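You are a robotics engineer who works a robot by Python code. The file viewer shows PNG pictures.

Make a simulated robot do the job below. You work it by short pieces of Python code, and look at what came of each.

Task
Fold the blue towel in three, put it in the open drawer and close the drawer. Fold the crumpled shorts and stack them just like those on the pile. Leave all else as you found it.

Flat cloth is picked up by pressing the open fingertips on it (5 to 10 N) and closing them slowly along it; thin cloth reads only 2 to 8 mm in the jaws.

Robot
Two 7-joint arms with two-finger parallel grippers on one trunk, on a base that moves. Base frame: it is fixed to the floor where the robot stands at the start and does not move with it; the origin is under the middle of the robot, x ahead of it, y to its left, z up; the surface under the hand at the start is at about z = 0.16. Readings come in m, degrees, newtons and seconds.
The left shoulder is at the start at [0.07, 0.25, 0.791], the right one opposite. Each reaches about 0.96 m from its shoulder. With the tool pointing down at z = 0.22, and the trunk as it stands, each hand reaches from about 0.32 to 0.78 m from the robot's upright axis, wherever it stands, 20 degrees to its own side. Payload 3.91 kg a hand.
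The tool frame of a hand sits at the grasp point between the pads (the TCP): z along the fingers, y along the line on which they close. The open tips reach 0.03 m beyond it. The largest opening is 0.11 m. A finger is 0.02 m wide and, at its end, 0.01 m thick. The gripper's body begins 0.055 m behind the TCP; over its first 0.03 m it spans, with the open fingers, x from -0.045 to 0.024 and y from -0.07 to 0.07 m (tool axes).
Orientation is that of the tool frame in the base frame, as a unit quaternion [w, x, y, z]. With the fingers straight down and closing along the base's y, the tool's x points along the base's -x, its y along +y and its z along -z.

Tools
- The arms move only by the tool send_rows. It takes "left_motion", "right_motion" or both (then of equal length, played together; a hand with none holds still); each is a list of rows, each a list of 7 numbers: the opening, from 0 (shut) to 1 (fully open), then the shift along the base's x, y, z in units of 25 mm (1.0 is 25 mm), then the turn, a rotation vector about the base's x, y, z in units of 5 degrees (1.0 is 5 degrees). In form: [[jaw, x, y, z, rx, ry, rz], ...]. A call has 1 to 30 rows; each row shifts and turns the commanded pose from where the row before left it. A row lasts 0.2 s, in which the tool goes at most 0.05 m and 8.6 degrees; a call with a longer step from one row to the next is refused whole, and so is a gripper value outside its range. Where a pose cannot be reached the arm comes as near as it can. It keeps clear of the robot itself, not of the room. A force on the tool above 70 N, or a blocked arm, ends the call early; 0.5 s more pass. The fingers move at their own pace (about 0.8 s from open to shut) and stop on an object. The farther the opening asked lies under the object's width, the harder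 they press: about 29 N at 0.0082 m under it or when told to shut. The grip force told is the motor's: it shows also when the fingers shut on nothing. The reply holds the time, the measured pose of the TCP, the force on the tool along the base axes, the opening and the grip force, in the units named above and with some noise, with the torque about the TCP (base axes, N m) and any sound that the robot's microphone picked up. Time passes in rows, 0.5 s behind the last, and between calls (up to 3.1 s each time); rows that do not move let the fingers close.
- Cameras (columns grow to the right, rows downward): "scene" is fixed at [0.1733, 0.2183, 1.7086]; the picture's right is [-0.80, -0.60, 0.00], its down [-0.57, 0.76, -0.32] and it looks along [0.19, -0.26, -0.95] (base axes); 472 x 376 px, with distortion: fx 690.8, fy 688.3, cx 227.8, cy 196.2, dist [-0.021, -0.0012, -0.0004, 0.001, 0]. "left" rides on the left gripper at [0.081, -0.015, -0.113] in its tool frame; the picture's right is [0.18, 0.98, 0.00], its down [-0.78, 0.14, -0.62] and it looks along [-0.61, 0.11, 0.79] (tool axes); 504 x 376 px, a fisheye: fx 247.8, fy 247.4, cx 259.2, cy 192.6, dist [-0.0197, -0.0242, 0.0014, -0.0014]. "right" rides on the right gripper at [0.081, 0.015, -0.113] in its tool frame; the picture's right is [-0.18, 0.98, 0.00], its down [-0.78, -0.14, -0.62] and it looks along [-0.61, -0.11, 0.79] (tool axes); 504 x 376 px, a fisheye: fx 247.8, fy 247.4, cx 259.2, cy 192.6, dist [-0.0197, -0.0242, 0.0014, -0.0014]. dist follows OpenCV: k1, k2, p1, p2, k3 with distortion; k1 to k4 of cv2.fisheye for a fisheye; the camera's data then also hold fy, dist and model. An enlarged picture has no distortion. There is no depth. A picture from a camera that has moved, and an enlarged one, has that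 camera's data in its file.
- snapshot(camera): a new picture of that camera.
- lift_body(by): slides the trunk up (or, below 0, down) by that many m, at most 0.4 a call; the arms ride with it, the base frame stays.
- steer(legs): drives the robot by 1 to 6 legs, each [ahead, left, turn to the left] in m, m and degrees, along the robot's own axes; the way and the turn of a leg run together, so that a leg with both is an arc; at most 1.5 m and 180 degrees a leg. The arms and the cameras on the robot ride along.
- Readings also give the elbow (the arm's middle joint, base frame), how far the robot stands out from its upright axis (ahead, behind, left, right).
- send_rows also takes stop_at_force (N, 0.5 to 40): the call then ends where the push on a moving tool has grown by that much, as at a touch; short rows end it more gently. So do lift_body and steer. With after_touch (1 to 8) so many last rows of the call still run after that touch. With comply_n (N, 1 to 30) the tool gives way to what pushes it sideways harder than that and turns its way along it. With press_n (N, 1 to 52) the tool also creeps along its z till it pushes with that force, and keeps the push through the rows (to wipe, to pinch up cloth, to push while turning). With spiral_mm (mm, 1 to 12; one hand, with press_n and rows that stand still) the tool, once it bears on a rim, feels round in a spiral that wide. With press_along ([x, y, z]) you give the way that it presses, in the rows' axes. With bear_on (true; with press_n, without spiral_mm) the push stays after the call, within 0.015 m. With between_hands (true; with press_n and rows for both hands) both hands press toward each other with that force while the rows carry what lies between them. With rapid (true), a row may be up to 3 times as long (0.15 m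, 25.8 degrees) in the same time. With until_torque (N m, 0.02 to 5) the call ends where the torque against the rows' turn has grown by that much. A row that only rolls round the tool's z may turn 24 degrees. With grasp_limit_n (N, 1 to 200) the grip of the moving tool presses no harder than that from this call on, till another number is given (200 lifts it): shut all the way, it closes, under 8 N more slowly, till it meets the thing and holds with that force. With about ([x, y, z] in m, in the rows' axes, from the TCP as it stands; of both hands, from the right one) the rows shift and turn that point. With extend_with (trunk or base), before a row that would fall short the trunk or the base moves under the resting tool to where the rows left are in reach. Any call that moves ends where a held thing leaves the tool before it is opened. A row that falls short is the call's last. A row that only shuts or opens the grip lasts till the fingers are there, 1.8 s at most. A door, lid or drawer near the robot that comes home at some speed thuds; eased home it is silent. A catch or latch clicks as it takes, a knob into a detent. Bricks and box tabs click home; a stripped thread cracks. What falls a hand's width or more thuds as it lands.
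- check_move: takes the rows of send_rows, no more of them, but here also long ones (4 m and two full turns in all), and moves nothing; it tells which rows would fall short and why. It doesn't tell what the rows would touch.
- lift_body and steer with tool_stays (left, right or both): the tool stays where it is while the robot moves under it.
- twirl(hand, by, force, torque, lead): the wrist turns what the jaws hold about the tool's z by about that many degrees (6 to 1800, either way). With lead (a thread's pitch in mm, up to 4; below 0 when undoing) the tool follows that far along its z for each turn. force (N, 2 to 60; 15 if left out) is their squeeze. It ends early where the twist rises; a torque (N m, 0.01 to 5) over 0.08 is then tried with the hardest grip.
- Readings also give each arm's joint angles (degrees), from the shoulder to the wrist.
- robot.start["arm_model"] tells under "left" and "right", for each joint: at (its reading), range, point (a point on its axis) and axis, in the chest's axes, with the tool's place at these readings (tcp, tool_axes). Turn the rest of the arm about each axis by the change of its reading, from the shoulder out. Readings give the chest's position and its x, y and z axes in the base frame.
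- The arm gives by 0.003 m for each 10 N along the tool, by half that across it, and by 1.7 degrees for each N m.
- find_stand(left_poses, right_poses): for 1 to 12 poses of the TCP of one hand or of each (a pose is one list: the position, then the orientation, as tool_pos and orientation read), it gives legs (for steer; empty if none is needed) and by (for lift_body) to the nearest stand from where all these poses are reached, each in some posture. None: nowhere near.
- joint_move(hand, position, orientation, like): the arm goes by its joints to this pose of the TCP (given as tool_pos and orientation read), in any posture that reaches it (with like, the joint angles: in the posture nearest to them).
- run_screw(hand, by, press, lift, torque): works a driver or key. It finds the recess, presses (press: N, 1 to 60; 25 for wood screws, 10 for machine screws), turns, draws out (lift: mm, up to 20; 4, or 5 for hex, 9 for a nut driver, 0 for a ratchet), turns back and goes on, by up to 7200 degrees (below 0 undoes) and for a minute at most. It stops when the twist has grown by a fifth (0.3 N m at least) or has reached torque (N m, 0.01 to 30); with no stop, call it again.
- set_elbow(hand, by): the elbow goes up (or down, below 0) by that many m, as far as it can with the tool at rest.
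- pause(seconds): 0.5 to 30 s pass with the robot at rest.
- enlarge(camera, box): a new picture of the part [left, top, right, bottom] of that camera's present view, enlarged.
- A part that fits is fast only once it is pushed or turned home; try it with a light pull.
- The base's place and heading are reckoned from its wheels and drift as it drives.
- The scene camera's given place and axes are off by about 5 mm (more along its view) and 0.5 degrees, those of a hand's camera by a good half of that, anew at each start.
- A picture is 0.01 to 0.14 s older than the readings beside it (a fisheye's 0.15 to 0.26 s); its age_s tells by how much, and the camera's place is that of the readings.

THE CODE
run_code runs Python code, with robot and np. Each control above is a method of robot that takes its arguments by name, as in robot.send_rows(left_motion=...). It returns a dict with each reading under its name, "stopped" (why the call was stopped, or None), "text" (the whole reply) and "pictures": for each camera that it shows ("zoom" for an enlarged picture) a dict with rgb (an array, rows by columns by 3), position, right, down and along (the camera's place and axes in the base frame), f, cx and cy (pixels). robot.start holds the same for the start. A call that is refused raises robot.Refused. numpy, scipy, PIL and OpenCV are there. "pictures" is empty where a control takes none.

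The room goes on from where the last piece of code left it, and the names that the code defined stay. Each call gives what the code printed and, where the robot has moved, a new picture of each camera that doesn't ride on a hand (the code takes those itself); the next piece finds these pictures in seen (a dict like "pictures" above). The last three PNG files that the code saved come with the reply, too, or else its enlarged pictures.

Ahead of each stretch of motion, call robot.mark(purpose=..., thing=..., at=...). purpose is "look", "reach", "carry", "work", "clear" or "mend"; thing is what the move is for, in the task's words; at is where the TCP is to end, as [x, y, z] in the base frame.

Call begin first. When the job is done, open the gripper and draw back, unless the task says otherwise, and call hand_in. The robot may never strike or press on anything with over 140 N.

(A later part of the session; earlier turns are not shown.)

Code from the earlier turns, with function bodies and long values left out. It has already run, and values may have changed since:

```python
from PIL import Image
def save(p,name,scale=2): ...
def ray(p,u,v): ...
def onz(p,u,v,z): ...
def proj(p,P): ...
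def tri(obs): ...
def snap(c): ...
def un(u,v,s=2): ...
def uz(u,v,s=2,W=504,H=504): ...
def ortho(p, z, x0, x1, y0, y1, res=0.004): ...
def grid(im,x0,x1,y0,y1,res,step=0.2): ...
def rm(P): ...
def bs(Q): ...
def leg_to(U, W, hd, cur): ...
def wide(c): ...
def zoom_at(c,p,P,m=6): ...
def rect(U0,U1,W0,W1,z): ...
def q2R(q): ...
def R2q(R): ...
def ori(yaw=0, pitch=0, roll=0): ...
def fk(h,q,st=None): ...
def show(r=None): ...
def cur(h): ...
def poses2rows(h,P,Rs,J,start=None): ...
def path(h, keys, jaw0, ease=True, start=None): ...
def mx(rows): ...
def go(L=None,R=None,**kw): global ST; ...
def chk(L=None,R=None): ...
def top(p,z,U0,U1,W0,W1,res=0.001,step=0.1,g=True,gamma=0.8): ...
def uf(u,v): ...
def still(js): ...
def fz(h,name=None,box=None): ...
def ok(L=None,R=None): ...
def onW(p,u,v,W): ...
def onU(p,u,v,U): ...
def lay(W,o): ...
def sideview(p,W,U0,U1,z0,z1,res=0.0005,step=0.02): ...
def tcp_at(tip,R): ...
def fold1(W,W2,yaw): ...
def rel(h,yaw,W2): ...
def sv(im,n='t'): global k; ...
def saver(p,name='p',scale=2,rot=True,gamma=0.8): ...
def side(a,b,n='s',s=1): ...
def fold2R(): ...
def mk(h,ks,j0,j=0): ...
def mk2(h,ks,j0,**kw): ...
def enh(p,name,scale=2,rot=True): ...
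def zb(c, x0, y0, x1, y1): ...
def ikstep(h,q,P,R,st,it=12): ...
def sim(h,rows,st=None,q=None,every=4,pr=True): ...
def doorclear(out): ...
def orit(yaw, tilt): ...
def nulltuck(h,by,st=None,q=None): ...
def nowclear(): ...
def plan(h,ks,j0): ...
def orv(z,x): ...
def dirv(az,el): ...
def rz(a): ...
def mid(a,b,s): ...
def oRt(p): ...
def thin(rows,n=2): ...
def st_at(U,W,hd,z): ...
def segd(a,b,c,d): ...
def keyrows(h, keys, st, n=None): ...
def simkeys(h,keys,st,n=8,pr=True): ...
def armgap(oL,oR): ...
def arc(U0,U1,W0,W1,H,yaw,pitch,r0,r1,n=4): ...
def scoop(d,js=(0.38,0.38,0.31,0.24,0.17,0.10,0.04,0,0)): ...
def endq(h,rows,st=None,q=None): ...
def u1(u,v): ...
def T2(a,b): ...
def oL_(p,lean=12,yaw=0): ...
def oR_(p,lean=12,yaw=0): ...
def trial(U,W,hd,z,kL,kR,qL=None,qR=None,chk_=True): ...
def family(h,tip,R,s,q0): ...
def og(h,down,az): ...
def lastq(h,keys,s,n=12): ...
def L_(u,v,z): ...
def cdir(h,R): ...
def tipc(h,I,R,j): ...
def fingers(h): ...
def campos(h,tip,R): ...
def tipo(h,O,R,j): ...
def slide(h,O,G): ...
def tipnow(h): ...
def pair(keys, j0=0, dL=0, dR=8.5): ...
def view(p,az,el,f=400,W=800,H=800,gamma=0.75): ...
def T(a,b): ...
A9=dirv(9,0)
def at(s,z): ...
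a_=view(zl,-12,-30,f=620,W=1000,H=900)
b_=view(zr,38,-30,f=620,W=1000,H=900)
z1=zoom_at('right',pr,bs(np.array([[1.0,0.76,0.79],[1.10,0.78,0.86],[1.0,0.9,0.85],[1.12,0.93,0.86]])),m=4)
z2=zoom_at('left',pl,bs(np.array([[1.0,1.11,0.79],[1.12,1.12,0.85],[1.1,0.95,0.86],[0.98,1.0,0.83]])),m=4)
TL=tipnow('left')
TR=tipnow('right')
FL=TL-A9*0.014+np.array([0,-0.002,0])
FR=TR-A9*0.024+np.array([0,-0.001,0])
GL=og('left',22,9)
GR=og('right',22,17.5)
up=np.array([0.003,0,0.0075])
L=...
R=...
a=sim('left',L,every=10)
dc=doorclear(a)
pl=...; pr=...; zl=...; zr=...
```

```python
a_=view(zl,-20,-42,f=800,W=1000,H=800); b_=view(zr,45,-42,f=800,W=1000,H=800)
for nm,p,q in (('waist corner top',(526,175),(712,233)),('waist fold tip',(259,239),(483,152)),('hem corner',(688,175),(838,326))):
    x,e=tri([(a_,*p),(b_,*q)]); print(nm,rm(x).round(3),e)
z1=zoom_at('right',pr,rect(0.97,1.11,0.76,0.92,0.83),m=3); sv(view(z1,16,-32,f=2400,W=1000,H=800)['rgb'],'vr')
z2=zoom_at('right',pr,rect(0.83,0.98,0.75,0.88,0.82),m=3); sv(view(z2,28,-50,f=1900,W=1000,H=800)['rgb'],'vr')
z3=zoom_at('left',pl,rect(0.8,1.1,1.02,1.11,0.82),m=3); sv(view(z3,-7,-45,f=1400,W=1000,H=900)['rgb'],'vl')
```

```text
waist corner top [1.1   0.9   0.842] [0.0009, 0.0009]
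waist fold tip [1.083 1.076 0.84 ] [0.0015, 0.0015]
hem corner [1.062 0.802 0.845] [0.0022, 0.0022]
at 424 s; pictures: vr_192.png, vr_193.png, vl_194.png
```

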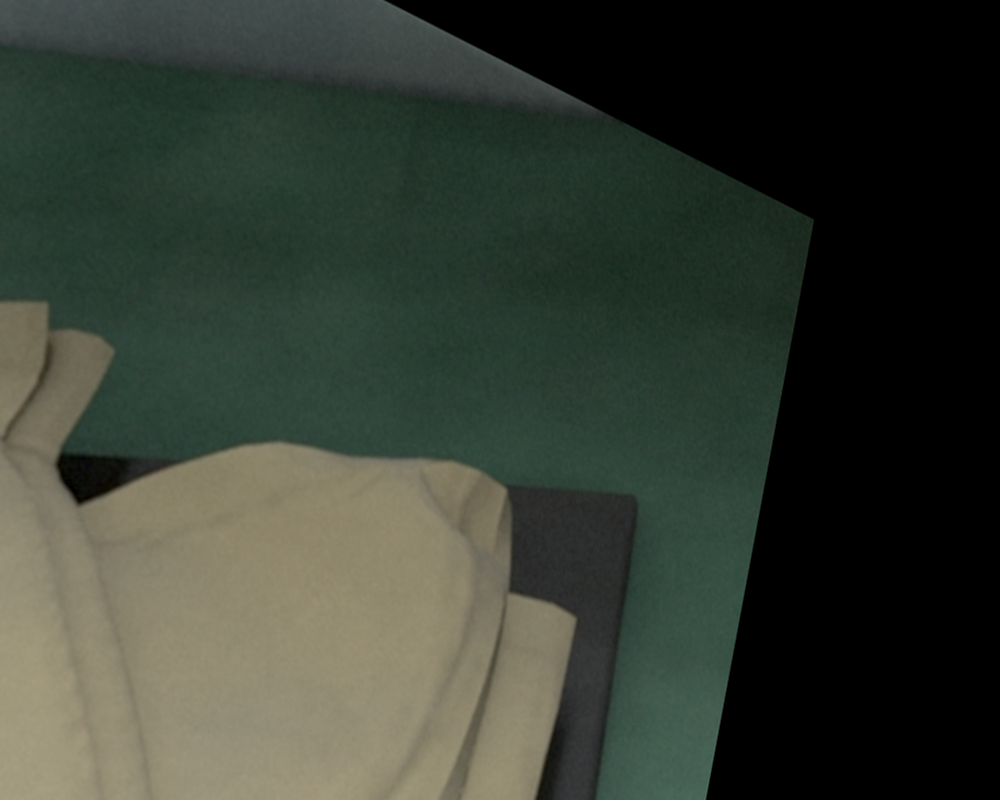

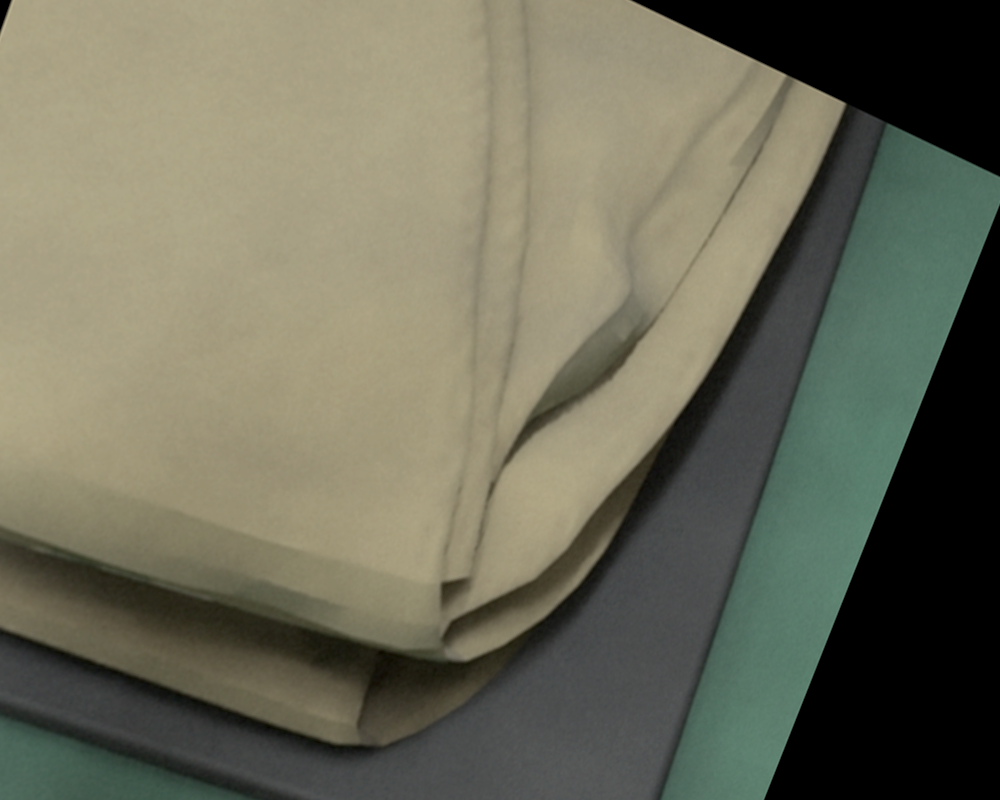

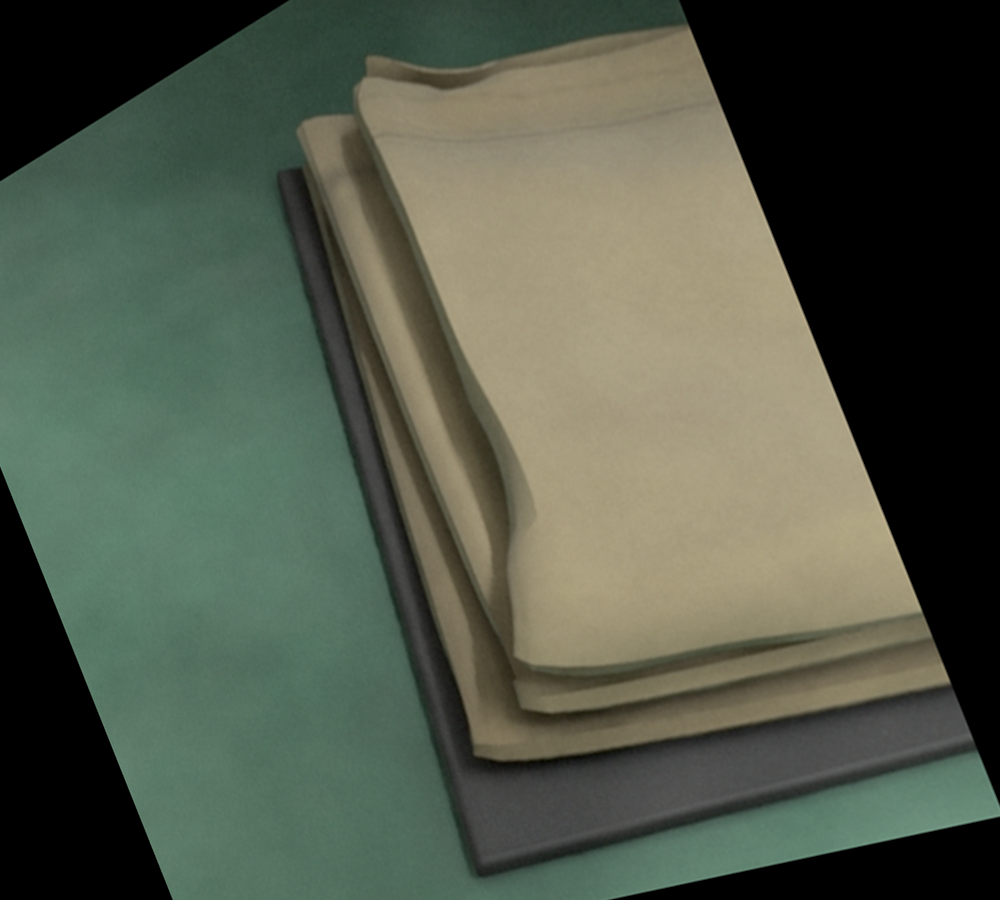

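```python
robot.mark(purpose='clear',thing='shorts',at=[float(x) for x in bs([0.64,0.87,1.04])])
L=plan('left',[(8,[0.655,1.0,1.02],og('left',48,9),0.95)],0.26); R=plan('right',[(8,[0.69,0.745,1.02],og('right',48,14),0.95)],0.25)
dc=doorclear(sim('left',L,every=8)); print(dc)
if ok(L,R) and min(dc)>0.05:
    go(L,R)
    pl=snap('left'); pr=snap('right'); ps=snap('scene')
    zr=zoom_at('right',pr,rect(0.78,1.13,0.74,1.12,0.82)); sv(view(zr,38,-34,f=1000,W=1000,H=700)['rgb'],'vr')
    saver(pl,'l')
    s0=robot.start['pictures']['scene']['rgb'] if 'pictures' in robot.start else robot.start['scene']['rgb']
    sv(np.array(Image.fromarray(np.hstack([s0,ps['rgb']])).resize((1416,564),Image.LANCZOS)),'sc')
```

```text
left 8 elbow [0.24 0.96 0.93] wrist [0.51 0.98 1.19] [  7.   0. -10. 130.  -2. -95. -86.] 0.0
(np.float64(0.162), np.float64(0.118))
L 8 (0.0206, 0.05)
R 8 (0.0235, 0.04)
every row is in reach
t 425.9 stopped None base [0.1651 0.6886] 13.9 chest z 1.3202
  left pos [0.6354 0.9961 1.0425] z [ 0.66  0.1  -0.74] x [-0.16  0.99 -0.  ] F [-0.3 -0.1  1.3] open 0.1047 grip 0.0 elbow [0.24 0.96 0.93] q [7.2, -0.6, -9.8, 130.3, -2.6, -95.6, -86.2]
  right pos [0.6708 0.7396 1.0423] z [ 0.65  0.16 -0.74] x [ 0.24 -0.97 -0.  ] F [ 2.4 -2.2 -0.6] open 0.1047 grip 0.1 elbow [0.66 0.36 1.2 ] q [69.9, 31.7, -94.2, 128.1, 25.6, -94.2, 6.2]
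  > left joints allow a turn about the tool's z of: [200.0, -20.0]
  > right joints allow a turn about the tool's z of: [240.0, -230.0]
at 426 s; pictures: scene, vr_195.png, l_196.png, sc_197.png
```

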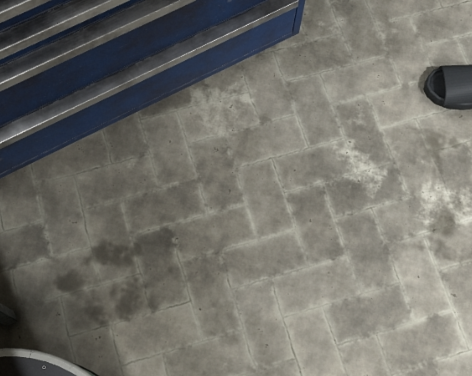

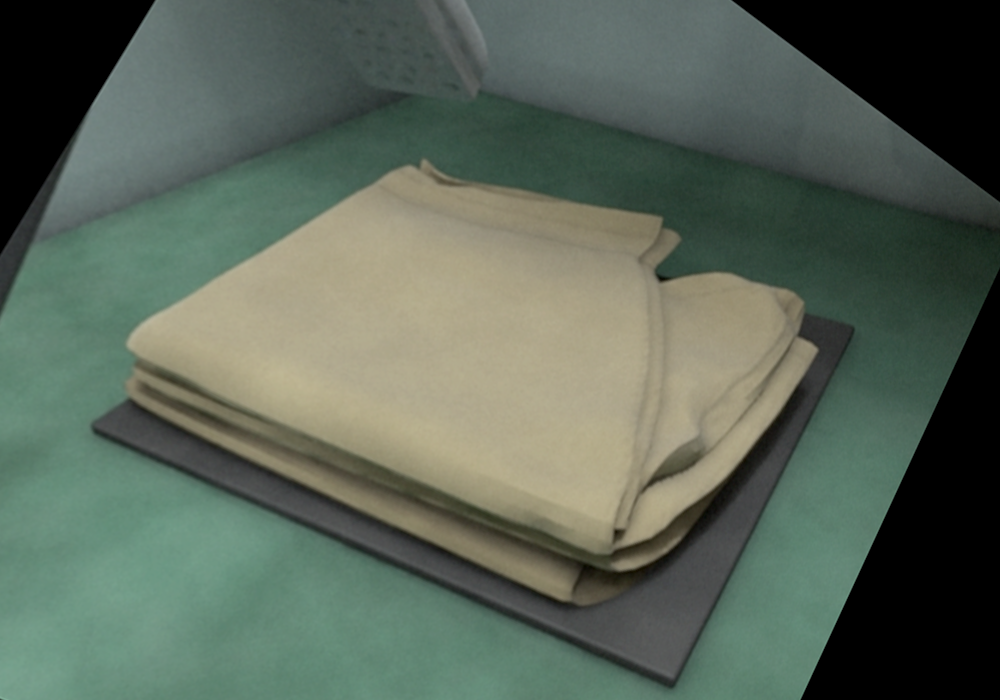

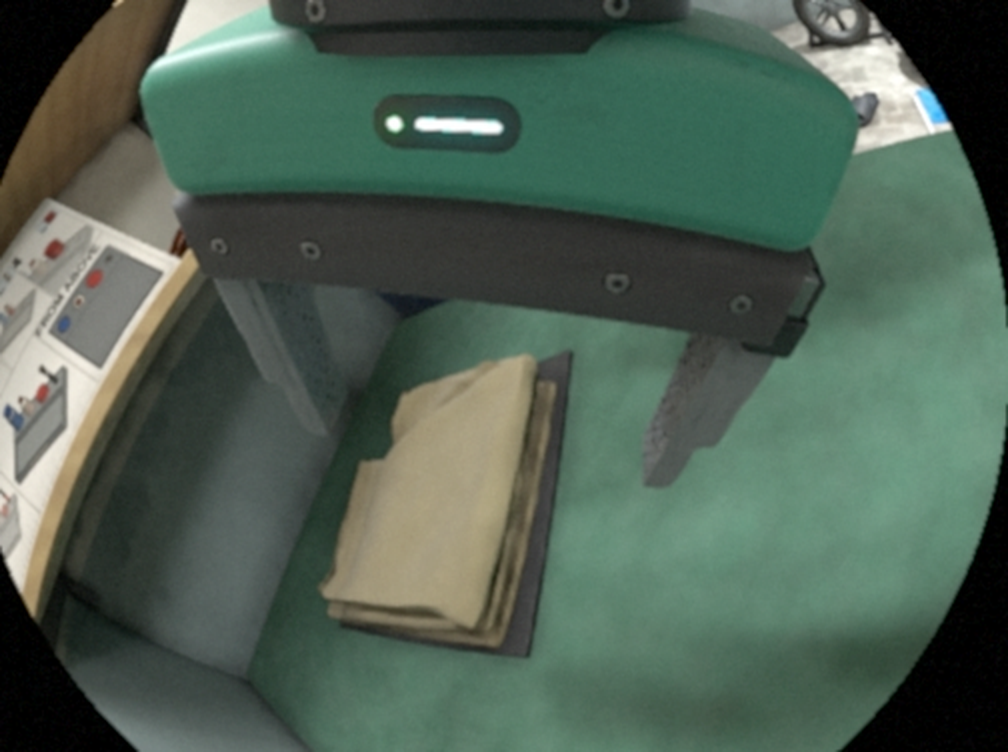

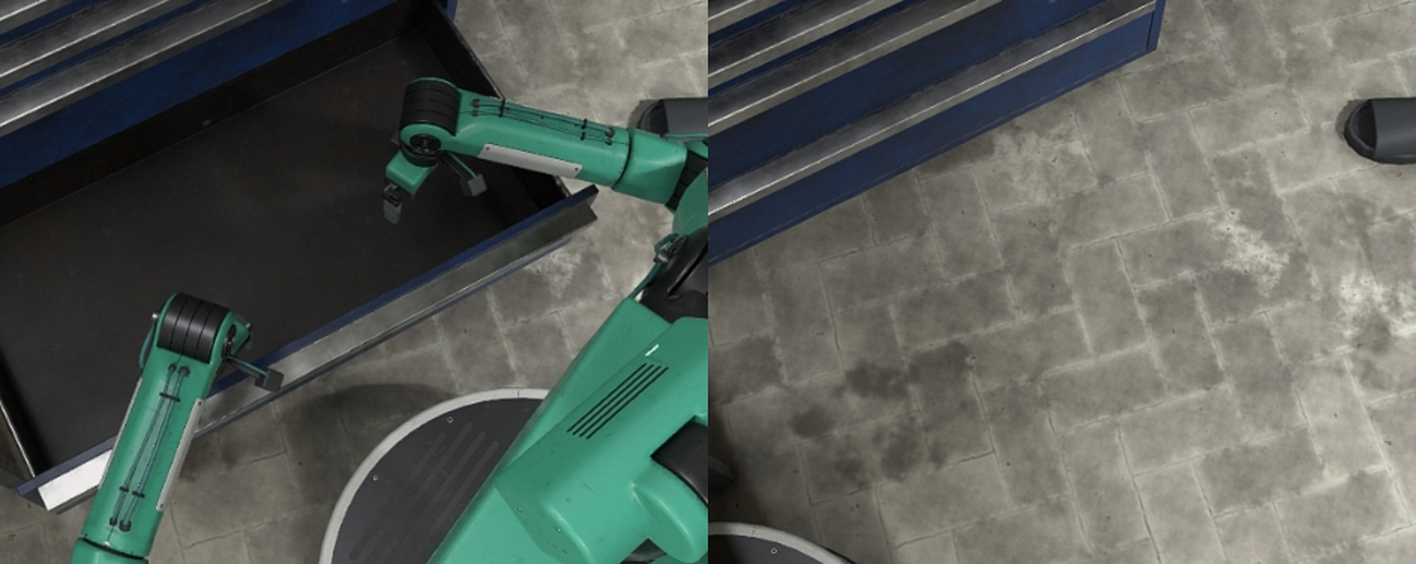

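Request:
hand_in()

```text
Handed in.
```

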